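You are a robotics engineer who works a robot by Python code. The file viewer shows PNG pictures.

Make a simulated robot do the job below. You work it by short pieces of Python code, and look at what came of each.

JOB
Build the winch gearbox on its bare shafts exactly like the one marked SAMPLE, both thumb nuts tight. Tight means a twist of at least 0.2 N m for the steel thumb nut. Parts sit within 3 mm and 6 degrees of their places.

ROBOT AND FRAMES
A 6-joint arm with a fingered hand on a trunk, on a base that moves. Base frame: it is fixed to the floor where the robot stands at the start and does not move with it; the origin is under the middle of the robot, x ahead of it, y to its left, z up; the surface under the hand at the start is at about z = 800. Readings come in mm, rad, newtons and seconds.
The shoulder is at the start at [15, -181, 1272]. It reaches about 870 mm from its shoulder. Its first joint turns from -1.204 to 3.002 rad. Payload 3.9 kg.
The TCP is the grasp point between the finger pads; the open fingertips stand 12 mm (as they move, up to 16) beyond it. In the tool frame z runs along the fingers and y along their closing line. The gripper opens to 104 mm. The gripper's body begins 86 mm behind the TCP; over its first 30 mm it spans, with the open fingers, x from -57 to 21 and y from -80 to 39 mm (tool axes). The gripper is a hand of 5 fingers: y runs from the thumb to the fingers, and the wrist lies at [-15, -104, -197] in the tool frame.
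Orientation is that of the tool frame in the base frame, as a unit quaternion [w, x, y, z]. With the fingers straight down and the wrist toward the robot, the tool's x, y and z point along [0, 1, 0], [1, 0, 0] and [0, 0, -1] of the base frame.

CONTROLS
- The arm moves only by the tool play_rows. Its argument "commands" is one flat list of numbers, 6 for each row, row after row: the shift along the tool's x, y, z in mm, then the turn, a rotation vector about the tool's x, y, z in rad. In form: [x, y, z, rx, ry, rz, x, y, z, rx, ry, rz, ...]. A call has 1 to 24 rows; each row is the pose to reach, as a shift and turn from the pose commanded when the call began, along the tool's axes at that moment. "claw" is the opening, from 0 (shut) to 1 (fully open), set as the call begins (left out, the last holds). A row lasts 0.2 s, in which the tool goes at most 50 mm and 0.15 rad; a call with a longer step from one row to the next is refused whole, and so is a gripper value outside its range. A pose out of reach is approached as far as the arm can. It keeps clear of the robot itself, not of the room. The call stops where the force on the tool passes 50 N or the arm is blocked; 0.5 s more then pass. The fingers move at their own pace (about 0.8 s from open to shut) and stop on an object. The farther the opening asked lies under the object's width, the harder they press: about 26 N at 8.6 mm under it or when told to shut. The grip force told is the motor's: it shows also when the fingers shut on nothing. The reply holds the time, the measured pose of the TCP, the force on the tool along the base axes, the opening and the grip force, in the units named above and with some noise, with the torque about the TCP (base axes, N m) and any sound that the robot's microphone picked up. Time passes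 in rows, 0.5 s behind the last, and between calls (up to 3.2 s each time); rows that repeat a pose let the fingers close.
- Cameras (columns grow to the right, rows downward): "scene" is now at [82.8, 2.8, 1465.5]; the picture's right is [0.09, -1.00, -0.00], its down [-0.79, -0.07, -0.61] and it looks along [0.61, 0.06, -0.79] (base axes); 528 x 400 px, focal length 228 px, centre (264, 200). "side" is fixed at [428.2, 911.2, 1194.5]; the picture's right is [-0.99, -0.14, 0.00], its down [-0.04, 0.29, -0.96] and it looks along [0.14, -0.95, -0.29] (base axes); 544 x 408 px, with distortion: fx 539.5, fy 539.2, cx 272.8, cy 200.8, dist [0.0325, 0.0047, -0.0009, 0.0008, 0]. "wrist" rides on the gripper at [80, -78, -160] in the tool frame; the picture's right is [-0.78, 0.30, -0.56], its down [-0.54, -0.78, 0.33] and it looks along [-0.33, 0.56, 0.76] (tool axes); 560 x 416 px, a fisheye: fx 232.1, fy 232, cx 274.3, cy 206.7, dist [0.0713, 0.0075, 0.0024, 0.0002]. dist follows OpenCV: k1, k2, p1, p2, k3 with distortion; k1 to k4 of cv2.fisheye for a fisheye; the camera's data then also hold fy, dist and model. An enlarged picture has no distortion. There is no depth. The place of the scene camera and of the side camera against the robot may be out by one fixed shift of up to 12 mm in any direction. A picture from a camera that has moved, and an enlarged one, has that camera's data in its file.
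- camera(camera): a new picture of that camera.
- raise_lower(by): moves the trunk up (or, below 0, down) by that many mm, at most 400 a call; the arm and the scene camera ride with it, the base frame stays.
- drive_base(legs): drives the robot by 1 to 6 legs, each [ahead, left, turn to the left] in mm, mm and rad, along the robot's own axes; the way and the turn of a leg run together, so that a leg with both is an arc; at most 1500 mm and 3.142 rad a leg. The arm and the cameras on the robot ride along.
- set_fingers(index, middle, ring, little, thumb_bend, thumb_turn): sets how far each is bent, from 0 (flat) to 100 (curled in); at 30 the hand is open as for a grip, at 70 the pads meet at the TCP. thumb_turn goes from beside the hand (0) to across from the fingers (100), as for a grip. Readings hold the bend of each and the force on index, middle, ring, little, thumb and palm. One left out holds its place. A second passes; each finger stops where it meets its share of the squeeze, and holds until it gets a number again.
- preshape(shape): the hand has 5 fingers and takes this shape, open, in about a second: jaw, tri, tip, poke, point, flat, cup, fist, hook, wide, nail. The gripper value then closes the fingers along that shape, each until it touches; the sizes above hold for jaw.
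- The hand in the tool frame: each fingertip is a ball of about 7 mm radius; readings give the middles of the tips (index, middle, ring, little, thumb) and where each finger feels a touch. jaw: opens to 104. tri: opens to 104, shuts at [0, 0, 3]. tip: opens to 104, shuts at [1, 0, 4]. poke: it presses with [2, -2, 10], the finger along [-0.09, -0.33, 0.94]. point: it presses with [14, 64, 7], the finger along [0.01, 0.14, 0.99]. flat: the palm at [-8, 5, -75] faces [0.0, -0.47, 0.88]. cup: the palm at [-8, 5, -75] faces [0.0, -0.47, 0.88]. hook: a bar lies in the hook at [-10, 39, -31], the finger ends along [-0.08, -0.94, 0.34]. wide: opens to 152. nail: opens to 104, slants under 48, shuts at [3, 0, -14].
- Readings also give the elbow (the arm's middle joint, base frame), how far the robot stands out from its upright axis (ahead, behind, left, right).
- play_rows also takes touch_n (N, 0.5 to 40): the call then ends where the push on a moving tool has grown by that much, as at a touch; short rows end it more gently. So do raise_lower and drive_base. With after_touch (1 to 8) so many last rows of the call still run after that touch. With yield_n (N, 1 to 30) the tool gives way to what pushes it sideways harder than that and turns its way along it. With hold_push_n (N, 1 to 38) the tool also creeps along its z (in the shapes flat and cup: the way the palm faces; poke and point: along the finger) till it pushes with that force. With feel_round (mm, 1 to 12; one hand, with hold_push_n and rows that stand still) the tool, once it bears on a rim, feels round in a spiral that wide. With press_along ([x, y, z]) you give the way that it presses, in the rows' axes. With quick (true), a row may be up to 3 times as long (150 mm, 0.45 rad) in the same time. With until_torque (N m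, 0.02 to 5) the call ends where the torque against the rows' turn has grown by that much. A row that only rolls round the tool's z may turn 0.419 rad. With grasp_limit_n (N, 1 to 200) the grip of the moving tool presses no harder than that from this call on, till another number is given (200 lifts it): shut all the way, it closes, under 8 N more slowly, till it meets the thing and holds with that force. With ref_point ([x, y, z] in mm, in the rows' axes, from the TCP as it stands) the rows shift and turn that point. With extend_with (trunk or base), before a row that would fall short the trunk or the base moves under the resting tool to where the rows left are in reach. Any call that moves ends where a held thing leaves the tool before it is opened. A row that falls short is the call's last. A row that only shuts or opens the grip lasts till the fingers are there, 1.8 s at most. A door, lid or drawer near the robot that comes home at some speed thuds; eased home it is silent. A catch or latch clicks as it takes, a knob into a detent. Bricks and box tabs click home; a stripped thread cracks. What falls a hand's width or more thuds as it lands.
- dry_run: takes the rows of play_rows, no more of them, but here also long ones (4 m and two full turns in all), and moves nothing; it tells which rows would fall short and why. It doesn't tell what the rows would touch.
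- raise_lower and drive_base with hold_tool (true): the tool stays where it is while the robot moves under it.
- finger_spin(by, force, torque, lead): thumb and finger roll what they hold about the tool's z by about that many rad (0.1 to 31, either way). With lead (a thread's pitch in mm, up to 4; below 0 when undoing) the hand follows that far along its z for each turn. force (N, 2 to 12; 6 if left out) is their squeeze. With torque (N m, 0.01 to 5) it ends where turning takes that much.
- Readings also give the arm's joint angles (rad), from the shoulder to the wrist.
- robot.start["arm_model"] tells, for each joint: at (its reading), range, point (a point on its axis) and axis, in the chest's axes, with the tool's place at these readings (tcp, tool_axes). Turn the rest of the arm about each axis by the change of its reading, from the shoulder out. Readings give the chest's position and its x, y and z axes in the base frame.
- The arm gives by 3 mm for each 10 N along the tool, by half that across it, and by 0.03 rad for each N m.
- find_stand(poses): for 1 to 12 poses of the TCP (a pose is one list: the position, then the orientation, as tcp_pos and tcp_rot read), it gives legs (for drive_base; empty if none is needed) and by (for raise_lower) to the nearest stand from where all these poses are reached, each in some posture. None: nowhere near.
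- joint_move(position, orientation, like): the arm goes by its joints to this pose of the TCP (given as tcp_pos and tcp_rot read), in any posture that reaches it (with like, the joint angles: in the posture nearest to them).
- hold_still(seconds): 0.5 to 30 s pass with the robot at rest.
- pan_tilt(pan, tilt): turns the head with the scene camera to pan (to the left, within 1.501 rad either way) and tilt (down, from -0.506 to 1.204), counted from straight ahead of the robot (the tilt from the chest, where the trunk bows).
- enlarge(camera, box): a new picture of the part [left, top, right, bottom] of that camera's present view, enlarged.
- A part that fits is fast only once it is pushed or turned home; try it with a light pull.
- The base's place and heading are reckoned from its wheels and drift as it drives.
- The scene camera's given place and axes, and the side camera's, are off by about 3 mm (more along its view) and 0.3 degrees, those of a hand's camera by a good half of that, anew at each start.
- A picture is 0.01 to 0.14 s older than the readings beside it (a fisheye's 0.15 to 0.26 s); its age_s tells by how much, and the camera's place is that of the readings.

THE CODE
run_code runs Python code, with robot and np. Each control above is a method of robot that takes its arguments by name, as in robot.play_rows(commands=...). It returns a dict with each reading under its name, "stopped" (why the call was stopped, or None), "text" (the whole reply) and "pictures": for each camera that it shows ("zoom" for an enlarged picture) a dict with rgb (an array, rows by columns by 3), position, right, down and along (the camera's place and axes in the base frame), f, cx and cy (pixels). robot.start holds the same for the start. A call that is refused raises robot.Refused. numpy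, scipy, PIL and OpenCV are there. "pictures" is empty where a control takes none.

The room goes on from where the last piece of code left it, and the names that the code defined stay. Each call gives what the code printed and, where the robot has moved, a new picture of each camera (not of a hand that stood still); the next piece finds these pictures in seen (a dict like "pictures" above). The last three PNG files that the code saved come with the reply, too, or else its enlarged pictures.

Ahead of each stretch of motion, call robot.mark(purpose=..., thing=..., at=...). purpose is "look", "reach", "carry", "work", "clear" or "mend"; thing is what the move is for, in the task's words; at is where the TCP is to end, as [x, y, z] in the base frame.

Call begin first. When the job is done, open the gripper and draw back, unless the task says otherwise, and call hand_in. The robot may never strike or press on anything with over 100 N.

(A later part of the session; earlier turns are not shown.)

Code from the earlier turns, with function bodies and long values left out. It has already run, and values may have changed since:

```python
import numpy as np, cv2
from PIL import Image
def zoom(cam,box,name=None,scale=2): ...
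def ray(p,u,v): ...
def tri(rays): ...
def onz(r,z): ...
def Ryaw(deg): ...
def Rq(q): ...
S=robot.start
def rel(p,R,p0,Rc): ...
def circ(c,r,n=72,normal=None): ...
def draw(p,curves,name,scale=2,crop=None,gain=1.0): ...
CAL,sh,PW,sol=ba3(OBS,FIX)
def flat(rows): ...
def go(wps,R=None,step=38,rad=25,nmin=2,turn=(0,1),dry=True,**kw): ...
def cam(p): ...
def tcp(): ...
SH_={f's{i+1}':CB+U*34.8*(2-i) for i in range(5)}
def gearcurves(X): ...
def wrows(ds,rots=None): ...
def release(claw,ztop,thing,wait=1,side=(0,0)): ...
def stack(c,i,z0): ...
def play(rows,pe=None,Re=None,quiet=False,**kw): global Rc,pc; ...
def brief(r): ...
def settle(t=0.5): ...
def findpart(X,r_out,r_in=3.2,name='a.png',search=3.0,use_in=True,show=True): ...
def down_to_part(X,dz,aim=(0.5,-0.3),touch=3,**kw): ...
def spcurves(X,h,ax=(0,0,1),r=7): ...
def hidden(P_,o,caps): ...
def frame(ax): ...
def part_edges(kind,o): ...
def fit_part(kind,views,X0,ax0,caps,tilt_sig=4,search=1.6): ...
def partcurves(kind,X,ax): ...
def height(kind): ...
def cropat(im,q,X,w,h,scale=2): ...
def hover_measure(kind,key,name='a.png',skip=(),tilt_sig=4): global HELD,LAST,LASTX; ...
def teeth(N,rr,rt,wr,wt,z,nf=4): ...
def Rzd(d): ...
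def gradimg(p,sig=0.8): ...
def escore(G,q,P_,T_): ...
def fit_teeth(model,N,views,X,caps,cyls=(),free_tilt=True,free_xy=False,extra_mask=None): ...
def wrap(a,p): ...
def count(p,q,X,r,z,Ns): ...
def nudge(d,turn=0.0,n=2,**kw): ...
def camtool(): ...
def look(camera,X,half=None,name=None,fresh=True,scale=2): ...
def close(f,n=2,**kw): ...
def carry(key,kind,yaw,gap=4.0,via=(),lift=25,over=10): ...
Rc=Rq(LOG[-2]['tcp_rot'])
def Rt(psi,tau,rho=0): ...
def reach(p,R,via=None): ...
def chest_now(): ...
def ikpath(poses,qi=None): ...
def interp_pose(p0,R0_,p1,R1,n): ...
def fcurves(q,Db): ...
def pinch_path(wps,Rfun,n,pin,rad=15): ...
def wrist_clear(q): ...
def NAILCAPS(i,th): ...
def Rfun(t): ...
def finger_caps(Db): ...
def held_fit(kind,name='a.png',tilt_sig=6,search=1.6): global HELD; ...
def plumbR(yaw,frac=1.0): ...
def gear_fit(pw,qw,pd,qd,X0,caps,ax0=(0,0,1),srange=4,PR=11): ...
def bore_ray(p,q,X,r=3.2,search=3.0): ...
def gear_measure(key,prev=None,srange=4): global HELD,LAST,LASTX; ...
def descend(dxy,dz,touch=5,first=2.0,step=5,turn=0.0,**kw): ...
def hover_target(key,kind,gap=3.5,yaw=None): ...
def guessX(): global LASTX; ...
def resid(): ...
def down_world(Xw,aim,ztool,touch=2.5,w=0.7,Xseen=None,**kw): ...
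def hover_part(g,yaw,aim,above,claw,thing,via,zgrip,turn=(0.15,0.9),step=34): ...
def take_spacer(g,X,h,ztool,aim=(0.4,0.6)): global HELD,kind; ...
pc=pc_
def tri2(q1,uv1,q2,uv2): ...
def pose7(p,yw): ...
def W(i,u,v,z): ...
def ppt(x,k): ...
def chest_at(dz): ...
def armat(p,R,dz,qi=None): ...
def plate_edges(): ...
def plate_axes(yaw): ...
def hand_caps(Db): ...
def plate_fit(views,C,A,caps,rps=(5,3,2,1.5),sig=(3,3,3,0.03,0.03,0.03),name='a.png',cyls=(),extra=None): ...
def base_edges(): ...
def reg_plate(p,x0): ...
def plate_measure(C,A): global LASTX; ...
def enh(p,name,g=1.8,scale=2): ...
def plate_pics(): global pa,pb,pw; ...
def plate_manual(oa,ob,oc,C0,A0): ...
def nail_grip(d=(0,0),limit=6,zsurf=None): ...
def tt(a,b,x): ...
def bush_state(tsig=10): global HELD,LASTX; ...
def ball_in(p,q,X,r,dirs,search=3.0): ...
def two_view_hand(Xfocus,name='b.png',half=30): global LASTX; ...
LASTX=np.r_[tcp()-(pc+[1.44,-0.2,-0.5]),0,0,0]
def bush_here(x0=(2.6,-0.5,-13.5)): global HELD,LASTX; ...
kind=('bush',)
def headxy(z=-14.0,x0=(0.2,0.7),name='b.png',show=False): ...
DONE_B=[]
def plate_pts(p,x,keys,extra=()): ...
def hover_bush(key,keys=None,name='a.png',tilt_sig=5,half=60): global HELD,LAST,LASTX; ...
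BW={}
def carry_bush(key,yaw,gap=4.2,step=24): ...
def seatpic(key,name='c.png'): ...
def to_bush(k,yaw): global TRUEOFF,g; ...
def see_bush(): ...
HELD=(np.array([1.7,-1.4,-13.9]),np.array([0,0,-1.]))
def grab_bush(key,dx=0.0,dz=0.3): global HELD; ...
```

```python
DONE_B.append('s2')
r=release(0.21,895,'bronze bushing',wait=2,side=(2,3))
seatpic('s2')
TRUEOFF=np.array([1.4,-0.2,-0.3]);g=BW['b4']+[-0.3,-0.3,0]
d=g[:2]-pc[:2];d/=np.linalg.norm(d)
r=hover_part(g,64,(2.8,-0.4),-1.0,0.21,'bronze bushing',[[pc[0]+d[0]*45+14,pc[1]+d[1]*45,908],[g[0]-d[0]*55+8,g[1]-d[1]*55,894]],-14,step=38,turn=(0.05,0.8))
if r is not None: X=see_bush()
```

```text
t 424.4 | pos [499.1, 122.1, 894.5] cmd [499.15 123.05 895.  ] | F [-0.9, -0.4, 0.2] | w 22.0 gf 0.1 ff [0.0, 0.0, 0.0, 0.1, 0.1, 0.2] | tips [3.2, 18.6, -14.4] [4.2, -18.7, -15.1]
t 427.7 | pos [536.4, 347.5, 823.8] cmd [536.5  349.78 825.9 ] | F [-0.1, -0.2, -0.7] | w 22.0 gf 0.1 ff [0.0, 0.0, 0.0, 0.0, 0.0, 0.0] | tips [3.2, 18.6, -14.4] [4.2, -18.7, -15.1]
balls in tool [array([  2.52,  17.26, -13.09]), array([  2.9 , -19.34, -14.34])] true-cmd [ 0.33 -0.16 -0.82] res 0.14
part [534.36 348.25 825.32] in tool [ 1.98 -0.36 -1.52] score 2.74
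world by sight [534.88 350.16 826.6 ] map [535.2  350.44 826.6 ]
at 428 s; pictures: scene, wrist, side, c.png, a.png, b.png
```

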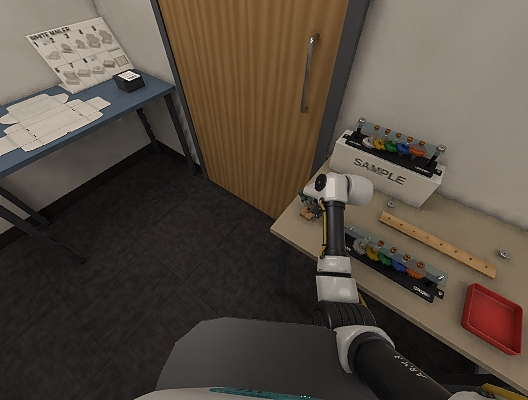

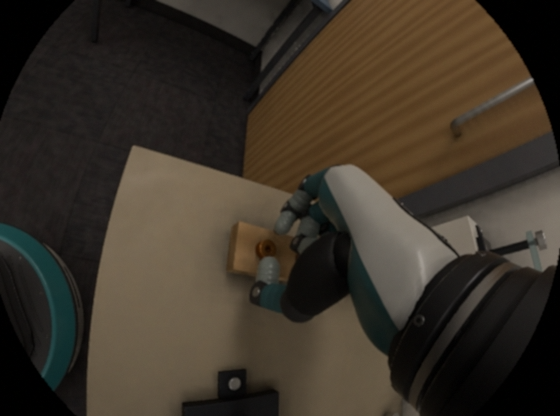

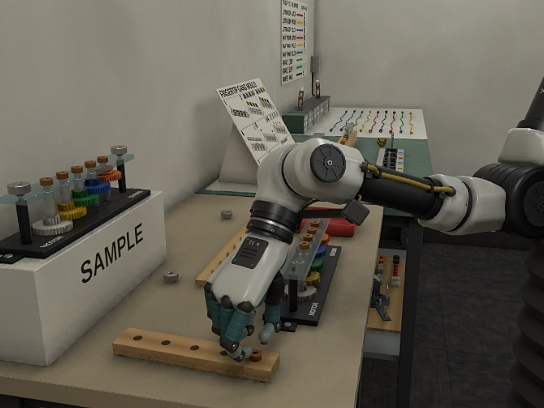

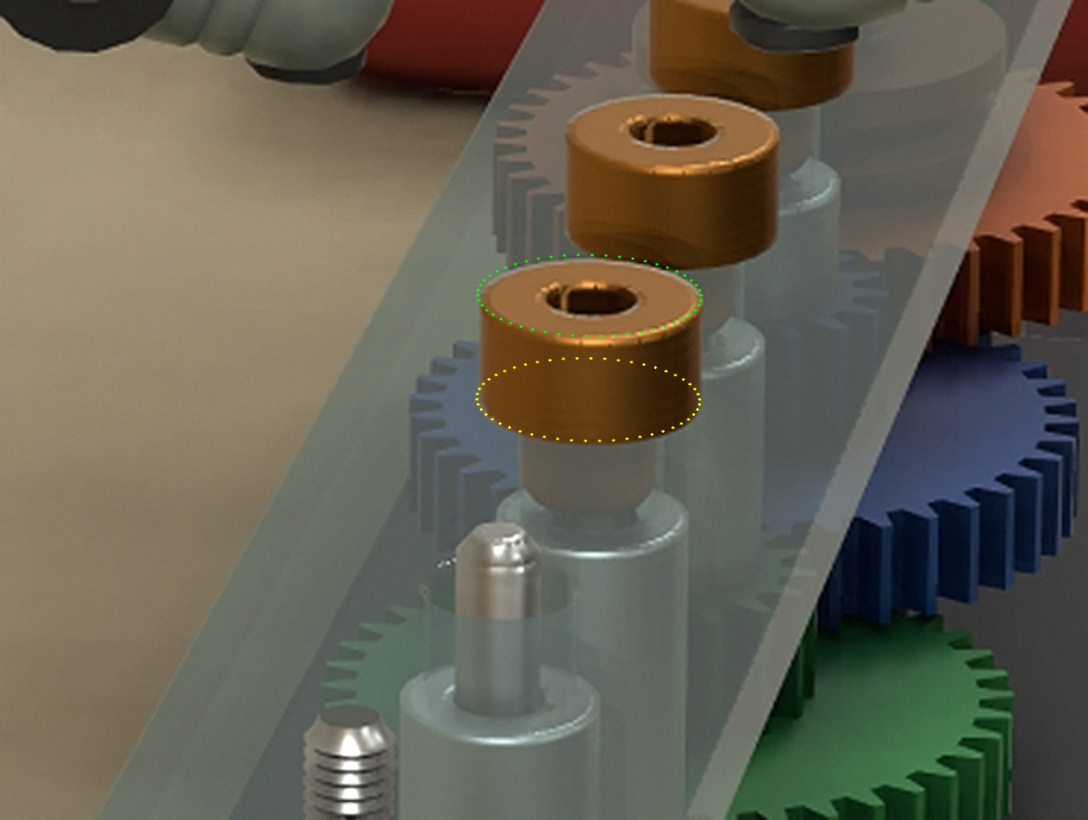

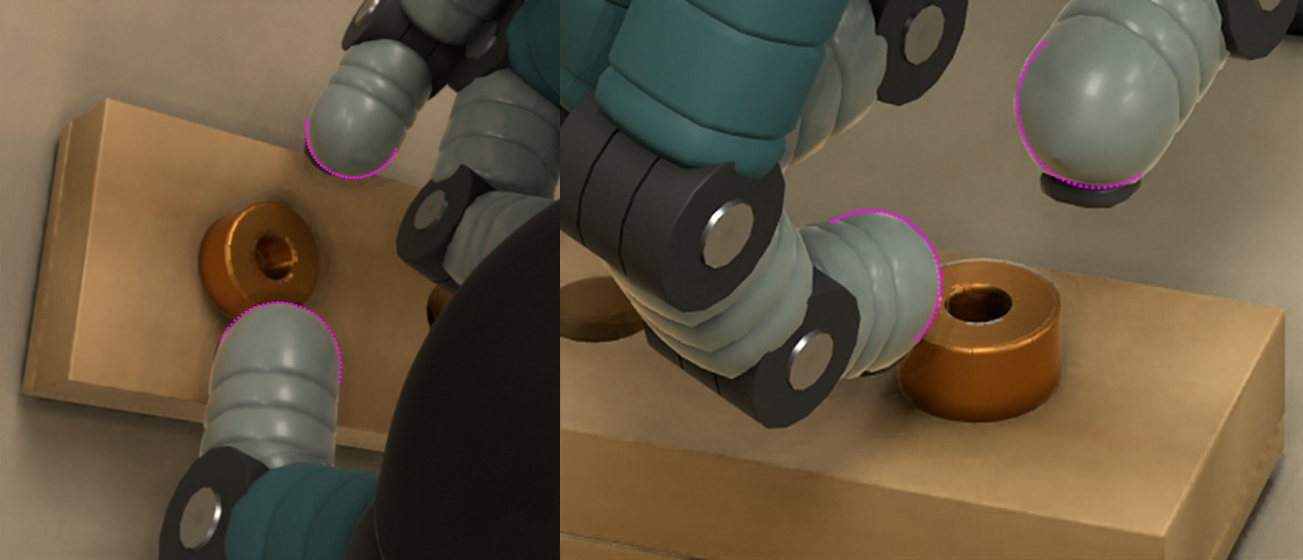

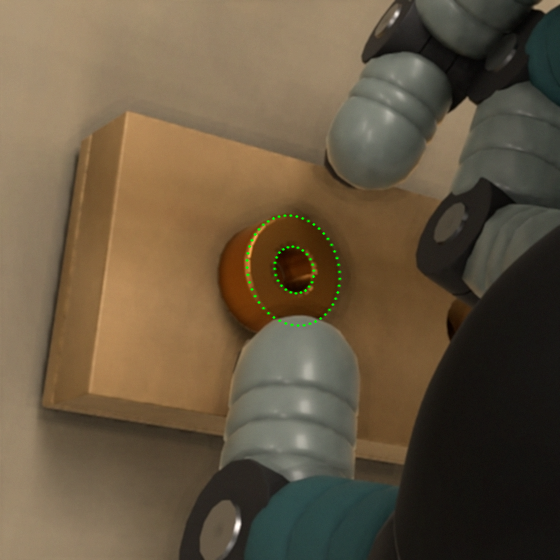

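```python
r=descend((0,0),pc[2]-812.4,touch=2.5,first=1.5,step=3.5);settle();print(S['finger forces'],S['mean force'],S.get('touch'))
X=see_bush()
```

```text
t 429.9 | pos [537.7, 347.6, 811.8] cmd [536.5  349.78 812.4 ] | F [0.4, -0.6, 1.0] | w 21.8 gf 0.1 ff [0.4, 0.0, 0.0, 0.0, 0.0, 0.0] | tips [3.2, 18.6, -14.4] [4.2, -18.7, -15.1]
   > touch: [[5.6, 14.3, -6.4], -, -, -, -]
[0.5, 0.0, 0.1, 0.1, 0.1, 0.0] [0.03, 0.53, 0.45] [[6.4, 14.8, -6.0], None, None, None, None]
balls in tool [array([  2.34,  17.28, -13.12]), array([  2.82, -19.31, -14.35])] true-cmd [ 0.83 -0.64  0.06] res 0.16
part [535.06 348.02 826.04] in tool [  2.6   -0.62 -14.15] score 3.02
world by sight [534.69 349.75 826.6 ] map [535.2  350.44 826.6 ]
at 430 s; pictures: scene, wrist, side, a.png, b.png
```

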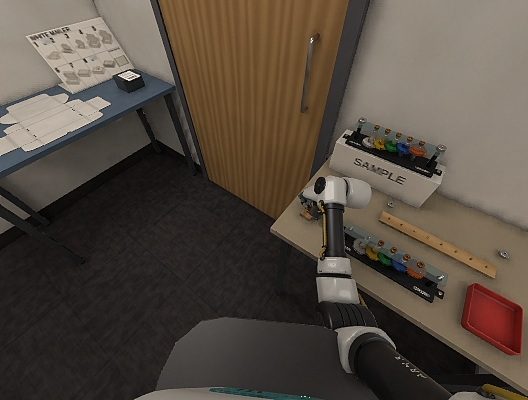

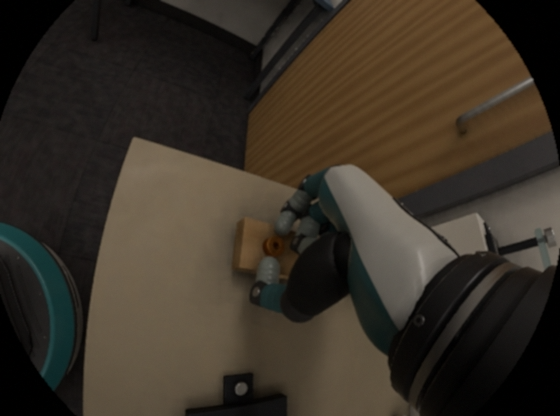

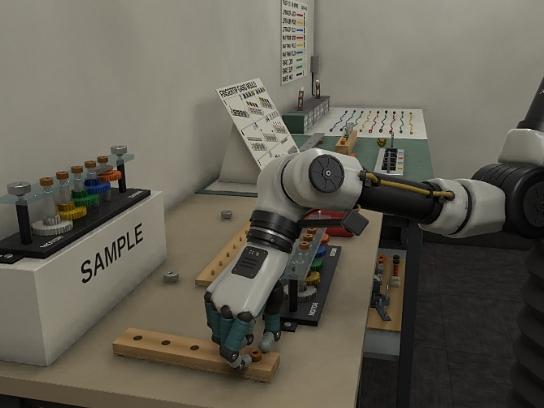

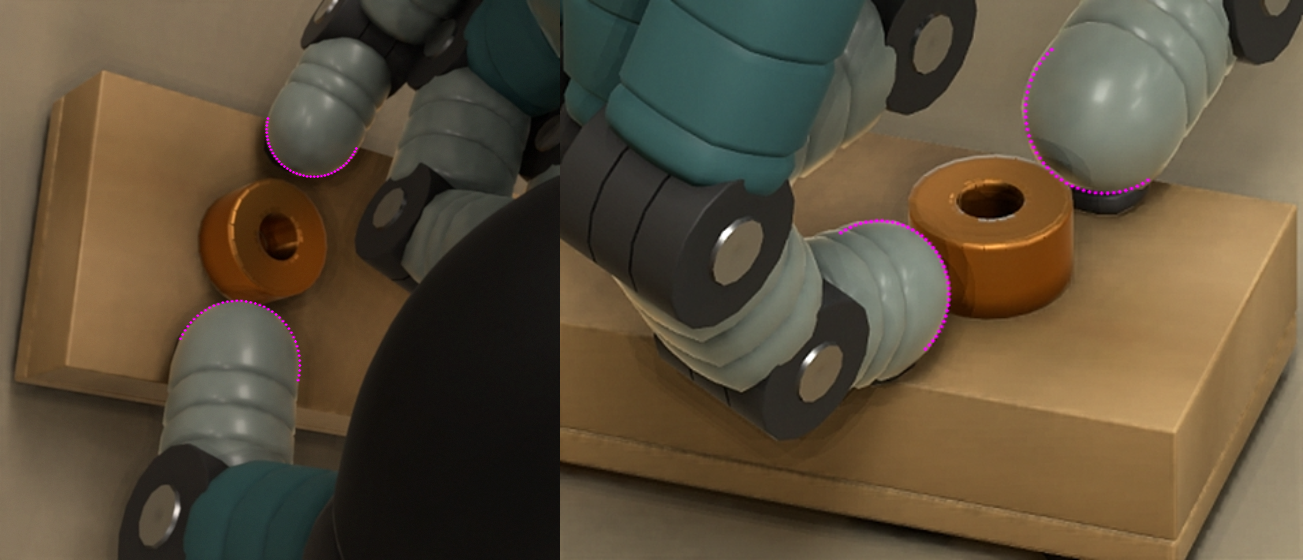

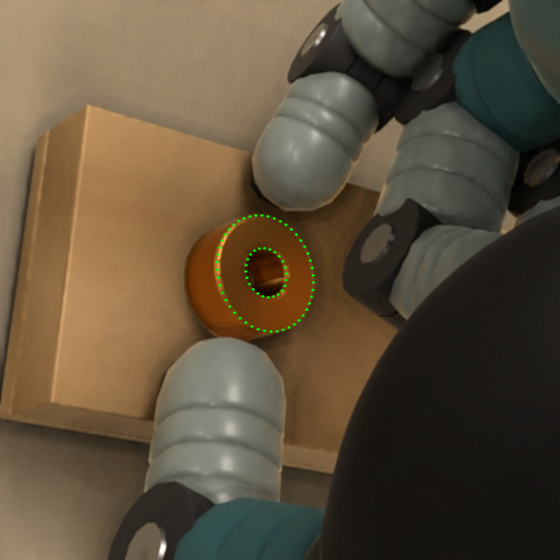

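```python
grab_bush('s1',0.0,0.1)
```

```text
t 431.7 | pos [537.7, 347.4, 811.8] cmd [536.5  349.78 812.3 ] | F [0.6, 1.3, 0.2] | w 12.1 gf 2.8 ff [1.8, 0.1, 0.0, 0.1, 1.7, 0.0] | tips [3.3, 11.4, -13.6] [3.9, -15.6, -16.1]
   > mean force: [0.06, 0.09, 0.19]
   > touch: [[3.0, 7.0, -13.6], -, -, -, [2.4, -8.3, -14.9]]
part [534.97 347.12 825.69] in tool [  2.27  -1.44 -13.9 ] score 2.85
t 433.2 | pos [536.1, 349.0, 829.9] cmd [536.5  349.78 832.3 ] | F [-0.1, 0.6, 0.5] | w 10.7 gf 2.4 ff [2.7, 0.1, 0.0, 0.0, 2.6, 0.2] | tips [3.3, 11.4, -13.6] [4.1, -14.9, -14.2]
   > touch: [[2.9, 5.9, -12.4], -, -, -, [2.9, -9.0, -14.2]]
[2.7, 0.1, 0.1, 0.0, 2.6, 0.1] [[2.9, 6.4, -13.3], None, None, None, [3.5, -8.9, -13.6]] 10.7 2.2
balls in tool [array([  2.95,  11.24, -13.24]), array([  2.47, -15.18, -14.18])] true-cmd [ 0.33 -0.02 -1.17] res 0.24
slide 0.34 inl ['0.49/83', '0.59/97'] | tilt deg [-0.75  1.49] | in tool [  2.45  -1.62 -13.41] [1.11 1.06]
head centre in tool [ 2.37 -1.7  -9.41] bottom [ 2.16 -1.9   1.58] tilt 1.5313804195528231
at 434 s; pictures: scene, wrist, side, b.png, a.png
```

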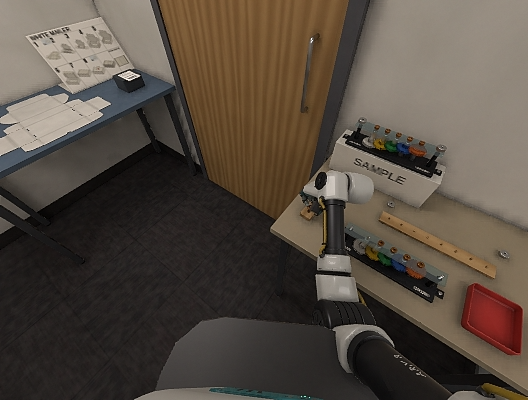

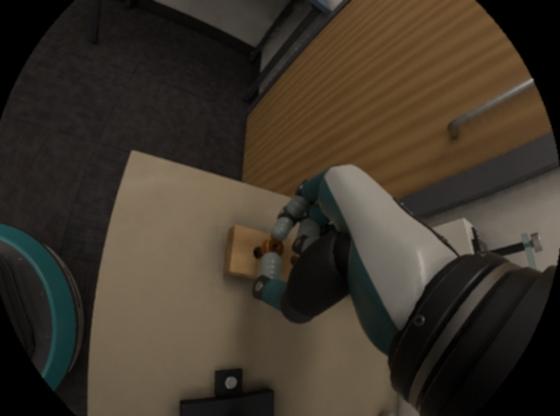

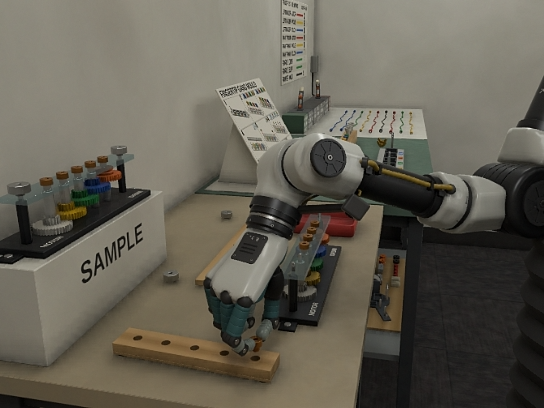

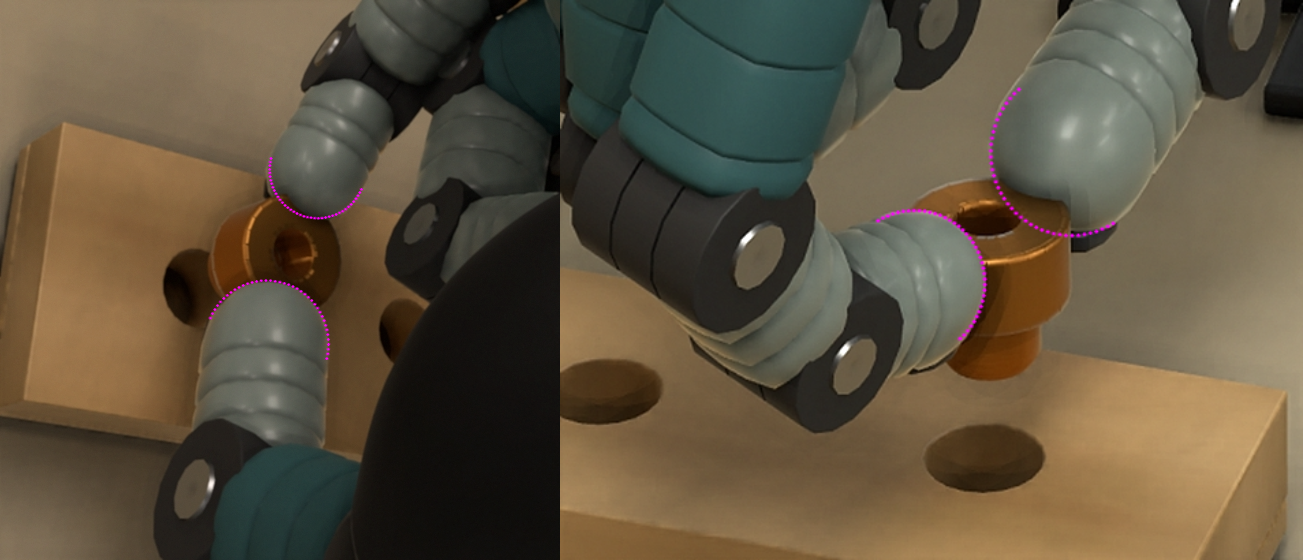

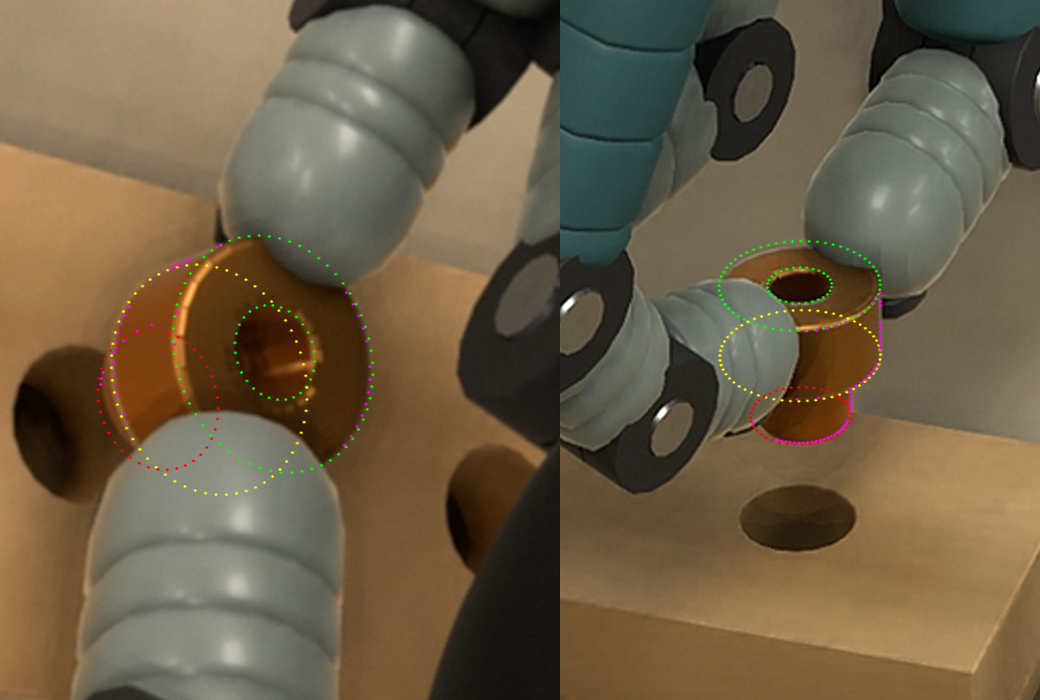

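```python
TRUEOFF=np.array([1.7,0.1,-1.0])
t=hover_target('s1',kind,gap=5.5,yaw=25)
wps=[[pc[0],pc[1]-6,868],[pc[0]+2,pc[1]-62,t[2]+15],[t[0]+20,t[1]+42,t[2]+15],[t[0],t[1],t[2]+9],t]
r=go(wps,R=25,step=25,rad=28,turn=(0.15,0.9))
if r is not None:
    settle();guessX();print(S['finger forces'],LASTX,S.get('touch'),S['width'])
    a=headxy(-13.5,(2.5,-1.6))
    off=hover_bush('s1',tilt_sig=8,half=75);print(np.degrees(np.arcsin(HELD[1][:2])))
```

```text
t 437.3 | pos [500.8, 155.5, 883.8] cmd [500.45 155.7  885.23] | F [0.2, 0.2, 0.2] | w 10.7 gf 2.4 ff [2.5, 0.1, 0.0, 0.0, 2.7, 0.0] | tips [3.3, 11.4, -13.6] [4.1, -14.9, -14.2]
   > touch: [[3.1, 6.0, -12.9], -, -, -, [3.1, -9.5, -13.7]]
[2.5, 0.0, 0.0, 0.0, 2.6, 0.0] [-1.35 -0.3  -0.43  0.    0.    0.  ] [[2.4, 5.7, -13.1], None, None, None, [2.6, -8.7, -12.8]] 10.7
part [498.12 156.98 897.31] in tool [  2.49  -1.83 -13.5 ] score 2.72
reg [-1.31 -1.13 -0.59] true-cmd [ 1.66  0.93 -0.84] inl 0.66/109 | slide [ 0.04 -0.02  0.03] inl ['0.70/81', '0.52/116'] | tilt deg [-0.55  1.12] | in tool [  2.71  -2.06 -13.88]
bottom off shaft [-0.27  0.99  6.09] top off [-0.42  1.28 21.09]
[ 1.28 -0.18]
at 438 s; pictures: scene, wrist, side, a.png
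```

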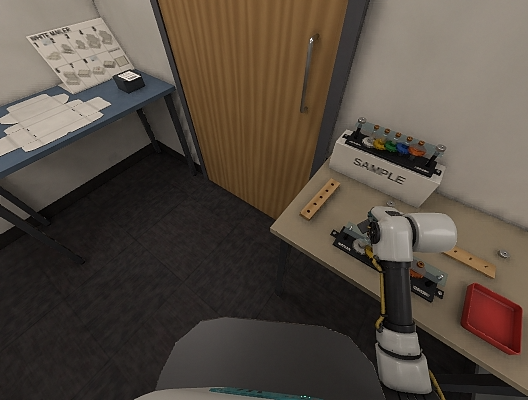

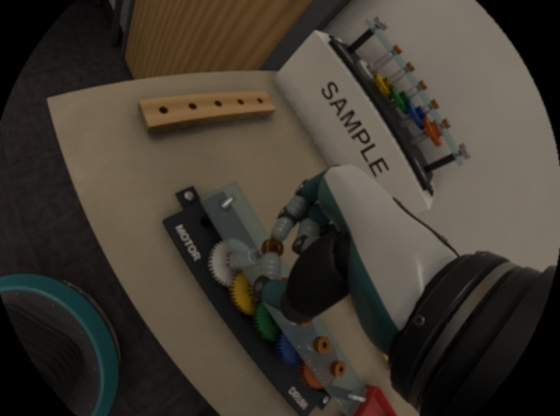

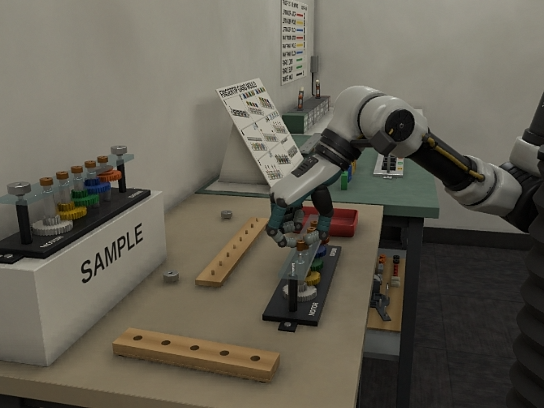

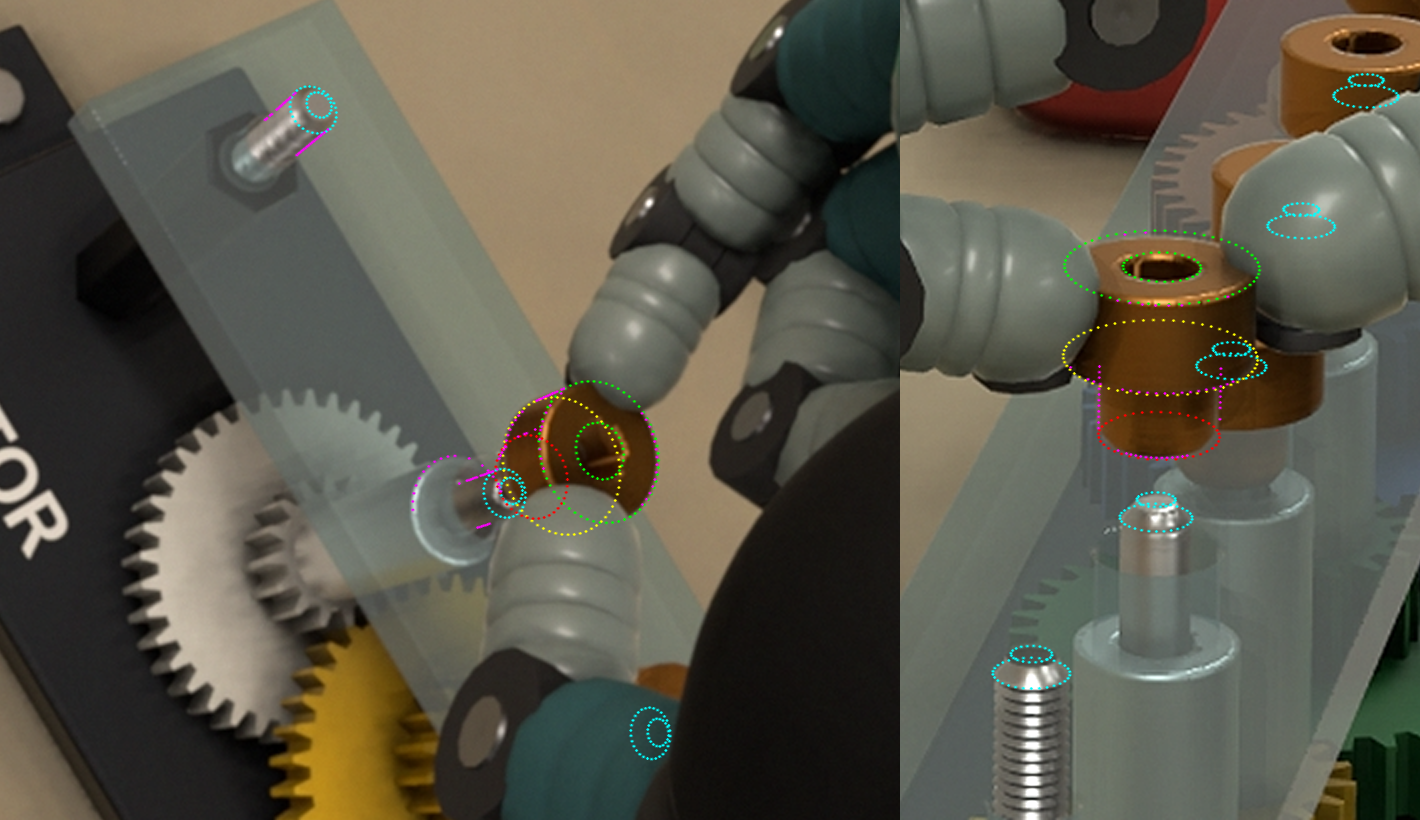

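```python
r=descend((0.3,-0.7),16.0,touch=3.5,first=1.5,step=3);settle();print(S['finger forces'],S['mean force'],S.get('touch'))
seatpic('s1')
```

```text
t 439.5 | pos [500.4, 152.8, 868.6] cmd [500.75 155.   869.23] | F [0.1, 0.7, 0.0] | w 10.6 gf 2.5 ff [2.7, 0.0, 0.1, 0.1, 2.4, 0.1] | tips [3.3, 11.4, -13.6] [4.1, -14.9, -14.2]
   > touch: [[2.3, 5.8, -12.5], -, -, -, [3.5, -9.1, -14.6]]
[2.7, 0.0, 0.0, 0.0, 2.5, 0.0] [0.3, 0.19, -0.16] [[2.9, 5.8, -13.3], None, None, None, [2.8, -8.9, -14.0]]
at 440 s; pictures: scene, wrist, side, c.png
```

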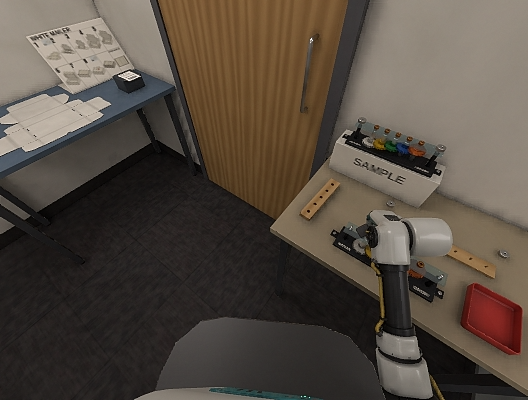

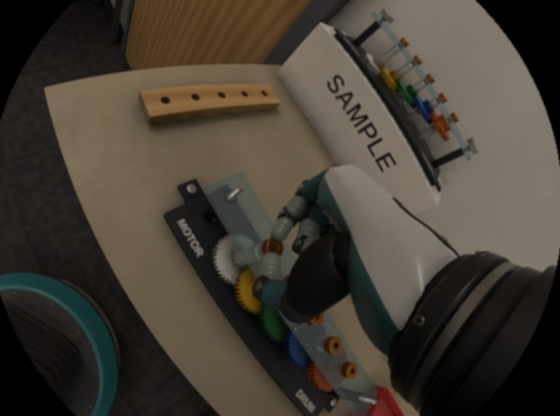

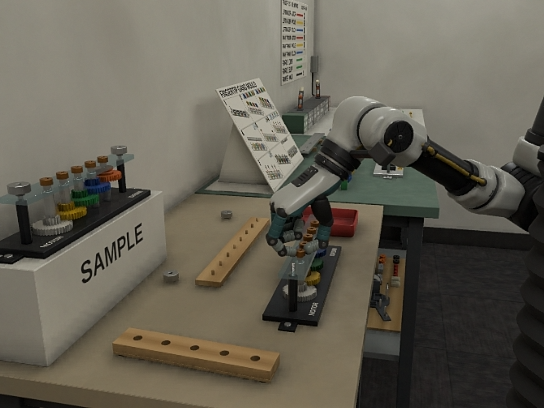

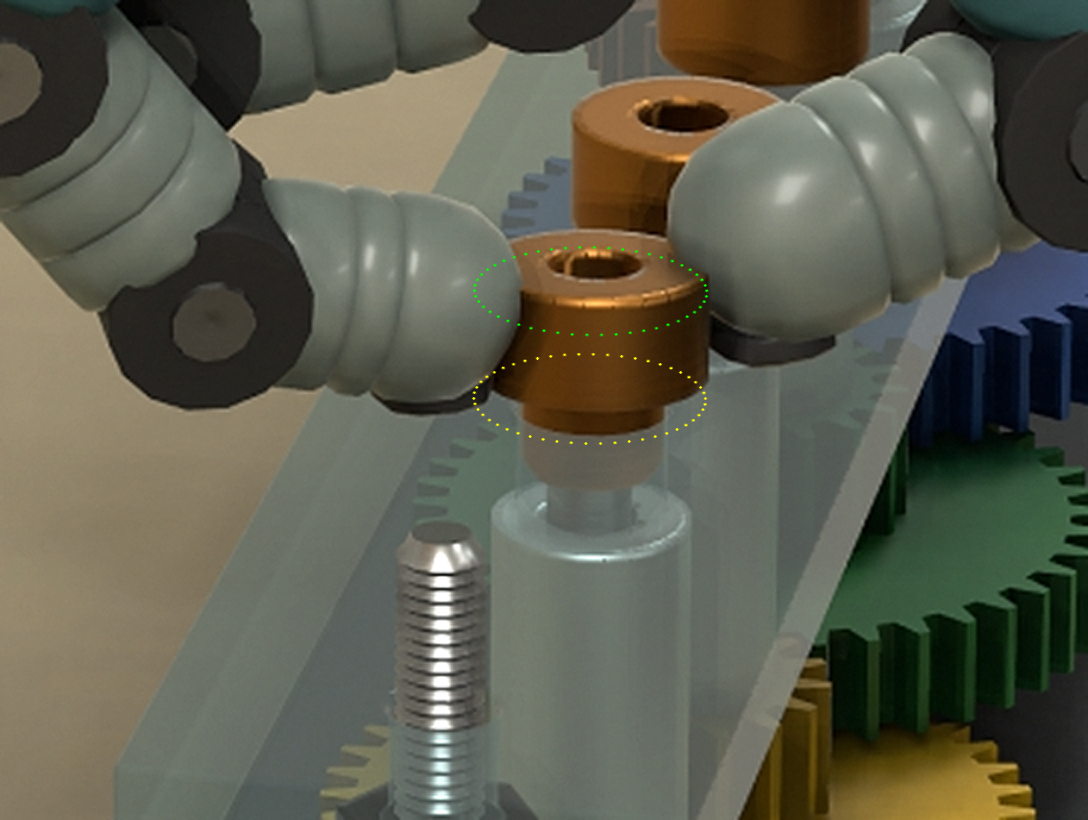

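```python
NL=np.array([718.7,116.1,814.6]);NR=np.array([699.9,-218.2,814.6])
pa=look('side',NL-[0,0,7],half=18);pb=look('side',NR-[0,0,7],half=14)
ia=draw(cam(pa),[circ(NL,12.75,60)],None,scale=1,gain=1.5);ib=draw(cam(pb),[circ(NR,12.75,60)],None,scale=1,gain=1.5)
ps=zoom('side',[0,175,44,208],None,1)
Image.fromarray(np.vstack([np.hstack([ia,ib]),np.hstack([np.clip(ps['rgb']*1.5,0,255).astype(np.uint8),0*ia])])).save('a.png')
pe=look('scene',NR,half=14);draw(cam(pe),[circ(NR,12.75,60)],'b.png',scale=1,gain=1.3)
for key in ('pM','pD'):
    out=[]
    for yw in range(-60,81,10):
        R=Ryaw(yw);t=SH_[key]-[0,0,14]-R@np.array([2.5,0,0])
        out.append((yw,reach(t,R,via=(t+[0,0,30],Ryaw((yw+25)/2)))[:2]))
    print(key,out)
```

```text
pM [(-60, '2 '), (-50, '2 '), (-40, '2 '), (-30, '2 '), (-20, '2 '), (-10, '2 '), (0, '2 '), (10, '2 '), (20, 'ro'), (30, 'ok'), (40, 'ok'), (50, 'ok'), (60, 'ok'), (70, 'ok'), (80, 'ok')]
pD [(-60, 'ro'), (-50, '2 '), (-40, '2 '), (-30, '2 '), (-20, '2 '), (-10, '2 '), (0, '2 '), (10, '2 '), (20, '2 '), (30, '2 '), (40, '2 '), (50, '2 '), (60, '2 '), (70, '2 '), (80, '2 ')]
at 440 s; pictures: scene, wrist, side, a.png, b.png
```

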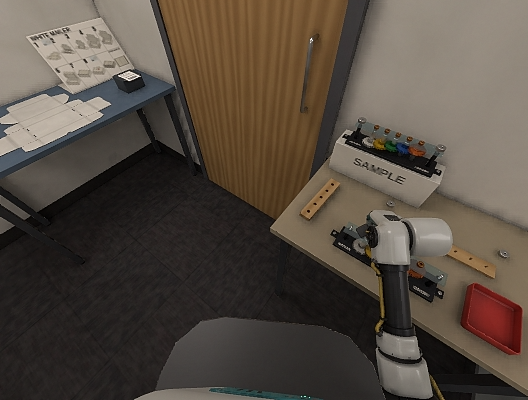

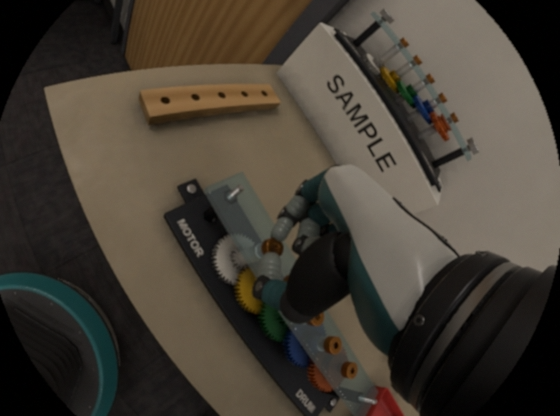

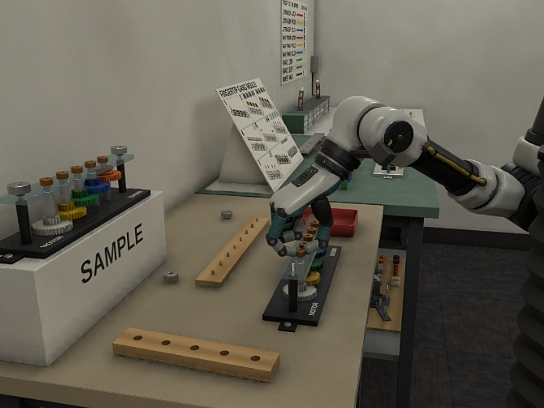

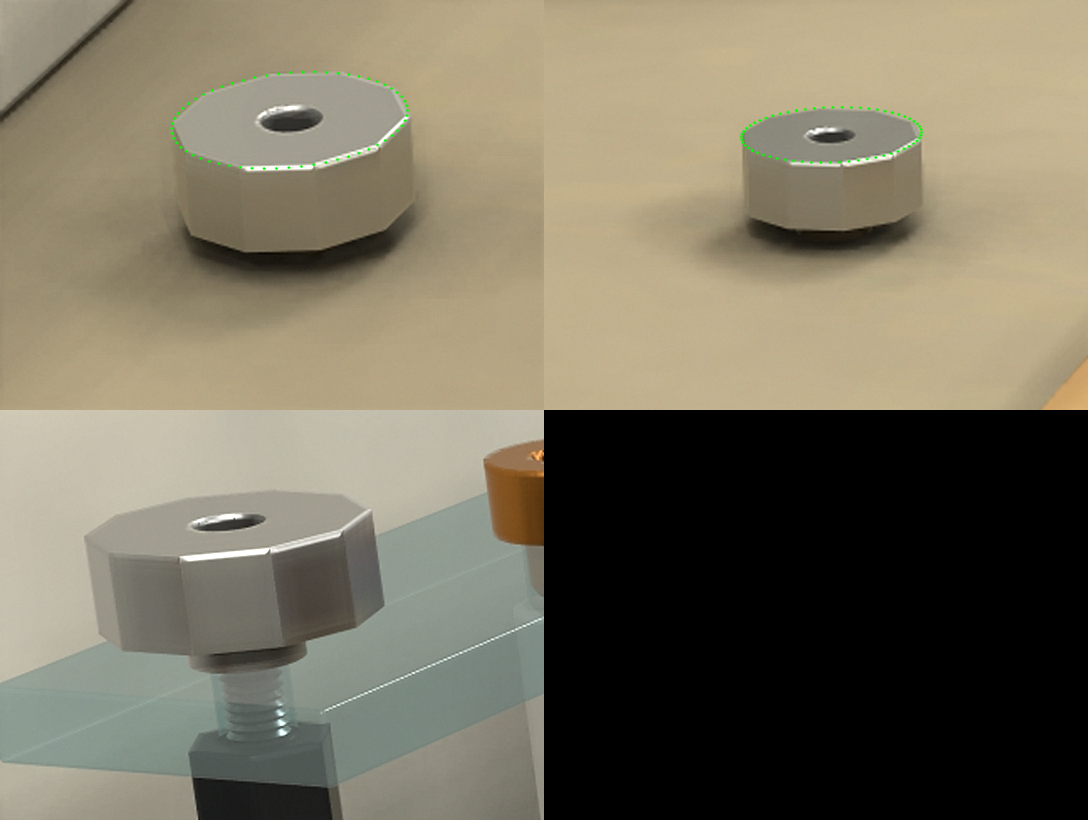

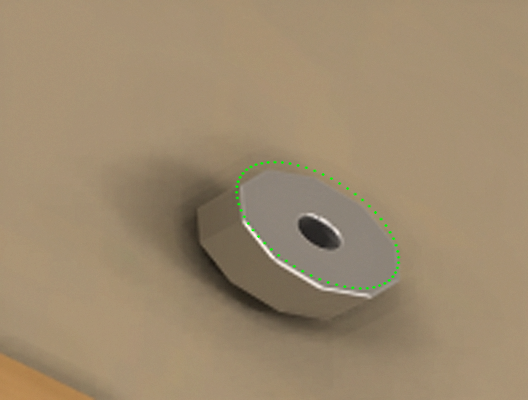

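```python
qa=cam(pa);qb=cam(pb)
for q,N_,pts in ((qa,NL,[(245,169),(313,168),(379,146),(409,116),(270,73),(338,72),(172,124)]),(qb,NR,[(790-544,165),(842-544,165),(892-544,156),(919-544,139)])):
    out=[]
    for u,v in pts:
        X=onz(ray(q,u,v),N_[2]-0.3)-N_;out.append((round(np.hypot(*X[:2]),1),round(np.degrees(np.arctan2(X[1],X[0]))%36,1)))
    print(out)
def yawrange(t0,dz=0,lo=-80,hi=111,st=10):
    ok=[]
    for yw in range(lo,hi,st):
        R=Ryaw(yw);t=t0-R@np.array([2.5,0,0])-[0,0,dz]
        tx=robot.dry_run(commands=flat([rel(t+[60,0,20],Ryaw((yw+25)/2),pc,Rc),rel(t+[60,0,0],R,pc,Rc),rel(t,R,pc,Rc)]))['text'].split('\n')
        bad=[l for l in tx if 'row 3' in l]
        if 'every row' in tx[0]: ok.append(yw)
    return ok
for dz in (0,45,85):
    for key in ('pM','pD'): print(dz,key,yawrange(SH_[key]-[0,0,14],dz))
```

```text
[(np.float64(12.5), np.float64(13.8)), (np.float64(12.9), np.float64(11.4)), (np.float64(12.6), np.float64(13.7)), (np.float64(12.9), np.float64(14.6)), (np.float64(14.0), np.float64(9.5)), (np.float64(13.7), np.float64(13.8)), (np.float64(12.9), np.float64(9.6))]
[(np.float64(13.7), np.float64(5.7)), (np.float64(13.3), np.float64(1.1)), (np.float64(13.0), np.float64(35.8)), (np.float64(12.6), np.float64(2.0))]
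0 pM [30, 40, 50, 60, 70, 80, 90, 100, 110]
0 pD [-70, -60, -50, -40, -30, 100, 110]
45 pM [30, 40, 50, 60, 70, 80, 90, 100, 110]
45 pD [-80, -70, -60, -50, -40, -30, -20, -10, 0, 10, 20, 70, 80, 90, 100, 110]
85 pM [30, 40, 50, 60, 70, 80, 90, 100, 110]
85 pD [-80, -70, -60, -50, -40, -30, -20, -10, 0, 10, 20, 30, 40, 50, 60, 70, 80, 90, 100, 110]
at 440 s; pictures: scene, wrist, side
```

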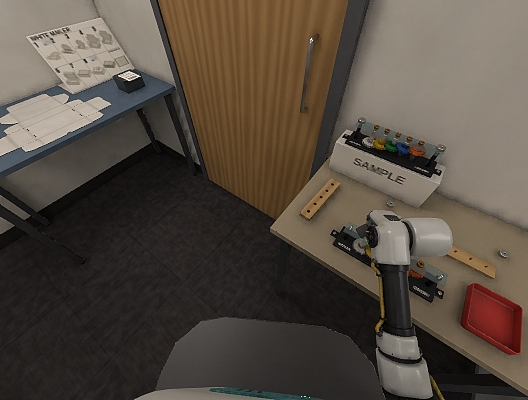

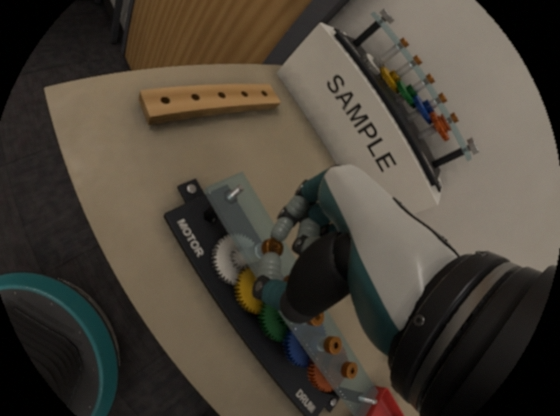

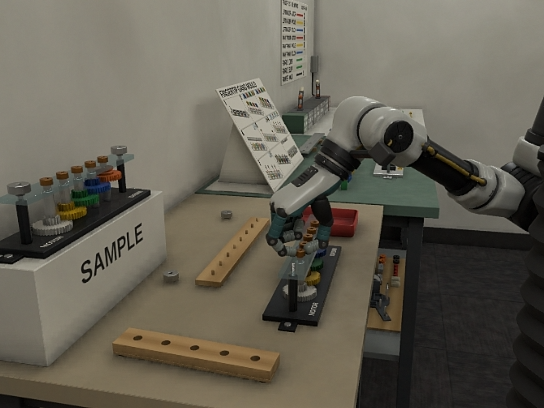

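```python
print({k:np.round(v,0) for k,v in PW.items()})
p1=look('scene',np.array([760,150,850.]),half=75,name='a.png');p2=look('side',np.array([760,200,860.]),half=110,name='b.png')
```

```text
{'S_b1': array([ 826.,  266., 1011.]), 'S_b2': array([ 823.,  232., 1011.]), 'S_b3': array([ 819.,  197., 1011.]), 'S_b4': array([ 816.,  162., 1011.]), 'S_b5': array([ 813.,  127., 1011.]), 'S_nutD': array([ 808.,   76., 1017.]), 'S_nutM': array([ 831.,  318., 1018.]), 'b0': array([694., 326., 827.]), 'b1': array([655., 332., 827.]), 'b2': array([615., 338., 827.]), 'b3': array([576., 345., 827.]), 'b4': array([536., 351., 827.]), 'baseFR': array([519., -59., 809.]), 'baseNR': array([440., -52., 809.]), 'blue': array([ 694., -134.,  819.]), 'bsFL': array([721., 341., 818.]), 'bsNL': array([515., 374., 818.]), 'green': array([616., 252., 818.]), 'nutL': array([719., 116., 815.]), 'nutR': array([ 700., -218.,  815.]), 'orange': array([ 619., -283.,  818.]), 'postD': array([482., -34., 885.]), 'postM': array([504., 209., 885.]), 's1': array([500., 157., 877.]), 's2': array([496., 122., 877.]), 's3': array([493.,  88., 877.]), 's4': array([490.,  53., 877.]), 's5': array([487.,  18., 877.]), 'screwL': array([508., 244., 807.]), 'sp0': array([643., 117., 831.]), 'sp1': array([637.,  84., 822.]), 'sp2': array([641.,  30., 849.]), 'sp3': array([637., -10., 849.]), 'sp4': array([627., -40., 831.]), 'sp5': array([632., -81., 840.]), 'sp6': array([ 623., -112.,  840.]), 'sp7': array([ 625., -158.,  822.]), 'stripFL': array([672., 131., 812.]), 'stripNL': array([629., 135., 812.]), 'stripNR': array([ 598., -192.,  812.]), 'white': array([ 531., -288.,  818.]), 'yellow': array([712., 229., 818.])}
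at 440 s; pictures: a.png, b.png
```

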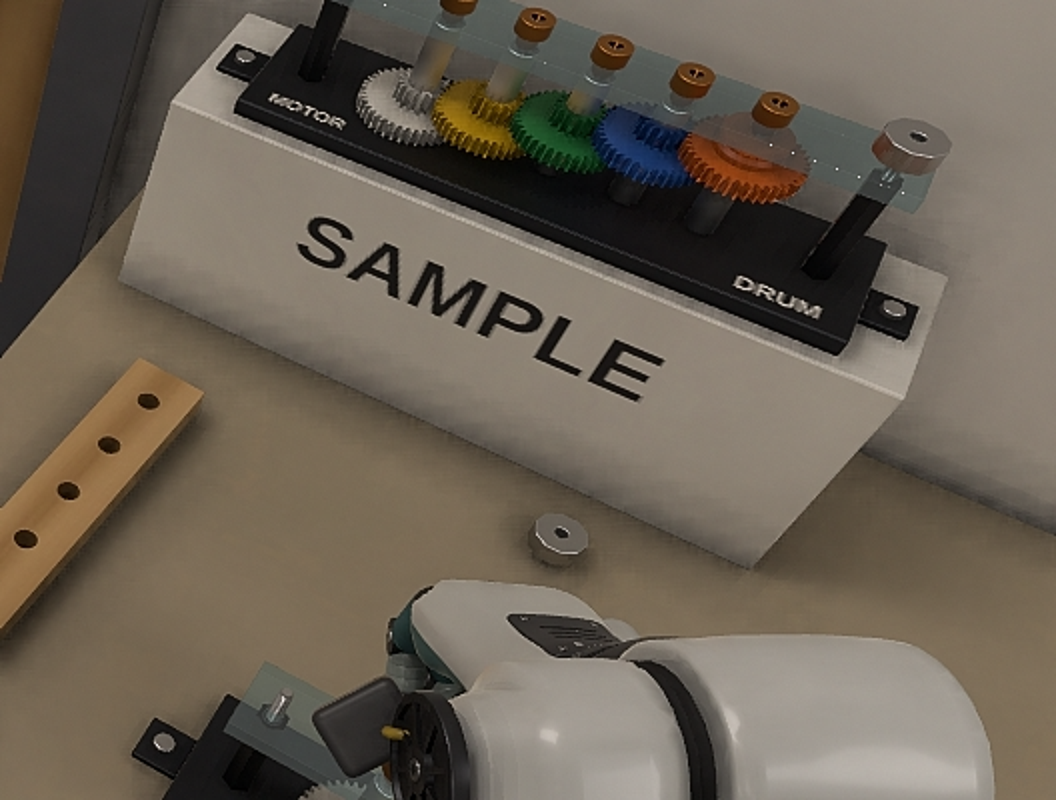

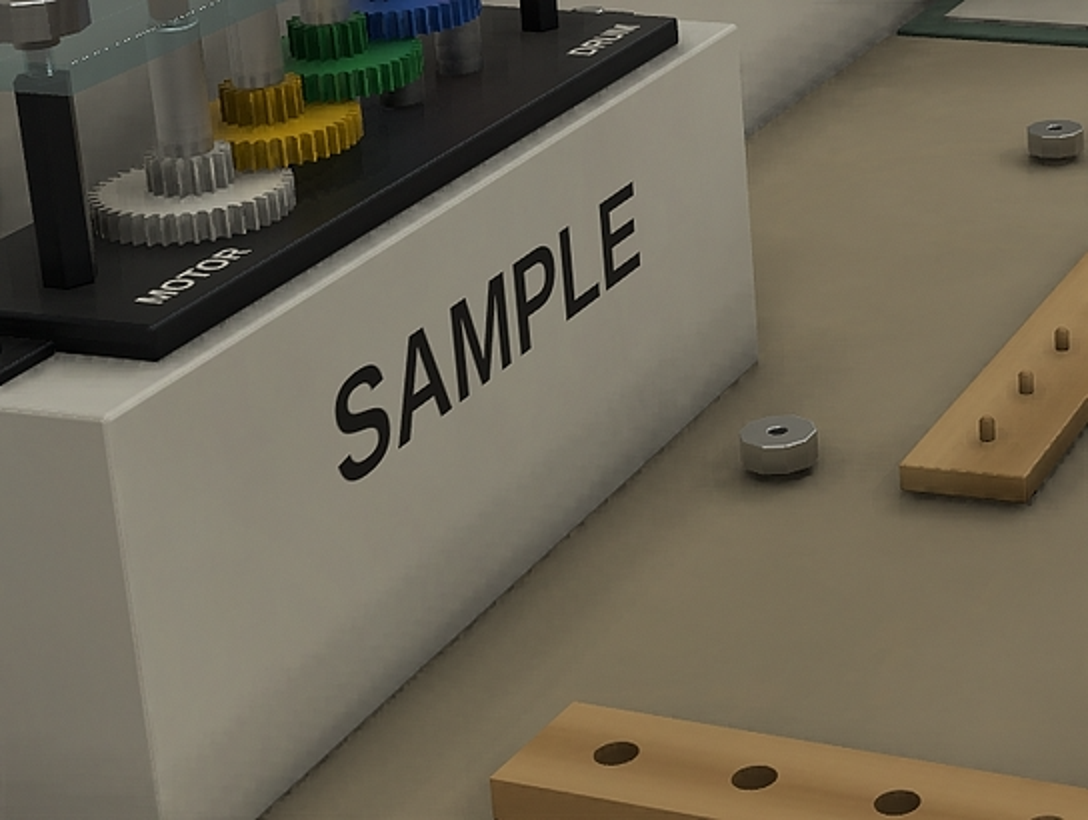

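```python
q1=cam(p1);q2=cam(p2)
A_=onz(ray(q1,752/2,568/2),800.5);A2=onz(ray(q2,758/2,364/2),800.5);B_=onz(ray(q1,120/2,281/2),800.5)
T_,res=tri([ray(q1,903/2,398/2),ray(q2,737/2,26/2)]);T2,res2=tri([ray(q1,174/2,103/2),ray(q2,103/2,420/2)])
print(A_,A2,B_,T_,res,T2,res2)
bd=(T2-T_)[:2];bd/=np.linalg.norm(bd);bn=np.array([-bd[1],bd[0]]);print('dir',bd,'normal out',bn,'nut distance',(NL[:2]-T_[:2])@bn,'along',(NL[:2]-T_[:2])@bd)
# the hand as it stands, with a tool-frame grid drawn in
ph=look('side',tcp()+[0,0,70],half=70);q=cam(ph);R=Rq(S['tcp_rot']);T0=tcp()-LASTX[:3];cur=[]
for y in (30,40,50,60): cur.append((np.array([T0+R@np.array([5,y,z]) for z in range(-130,1,3)]),{30:(0,255,0),40:(255,255,0),50:(255,0,0),60:(0,255,255)}[y]))
for z in (-25,-50,-75,-100): cur.append((np.array([T0+R@np.array([5,y,z]) for y in range(-60,61,3)]),(255,0,255)))
draw(q,cur,'a.png',gain=1.3)
pw=look('wrist',tcp()+R@np.array([-10,30,-50]),half=90,name='b.png')
```

```text
[757.63  26.71 800.5 ] [755.66  30.08 800.5 ] [789.05 374.38 800.5 ] [755.5   28.44 929.44] [array([-0.06,  0.  , -0.08]), array([ 0.06, -0.  ,  0.08])] [789.38 374.25 928.52] [array([-0.45, -0.01, -0.61]), array([0.45, 0.01, 0.61])]
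dir [0.1 1. ] normal out [-1.   0.1] nut distance 45.17182706739805 along 83.65507250842091
at 440 s; pictures: a.png, b.png
```

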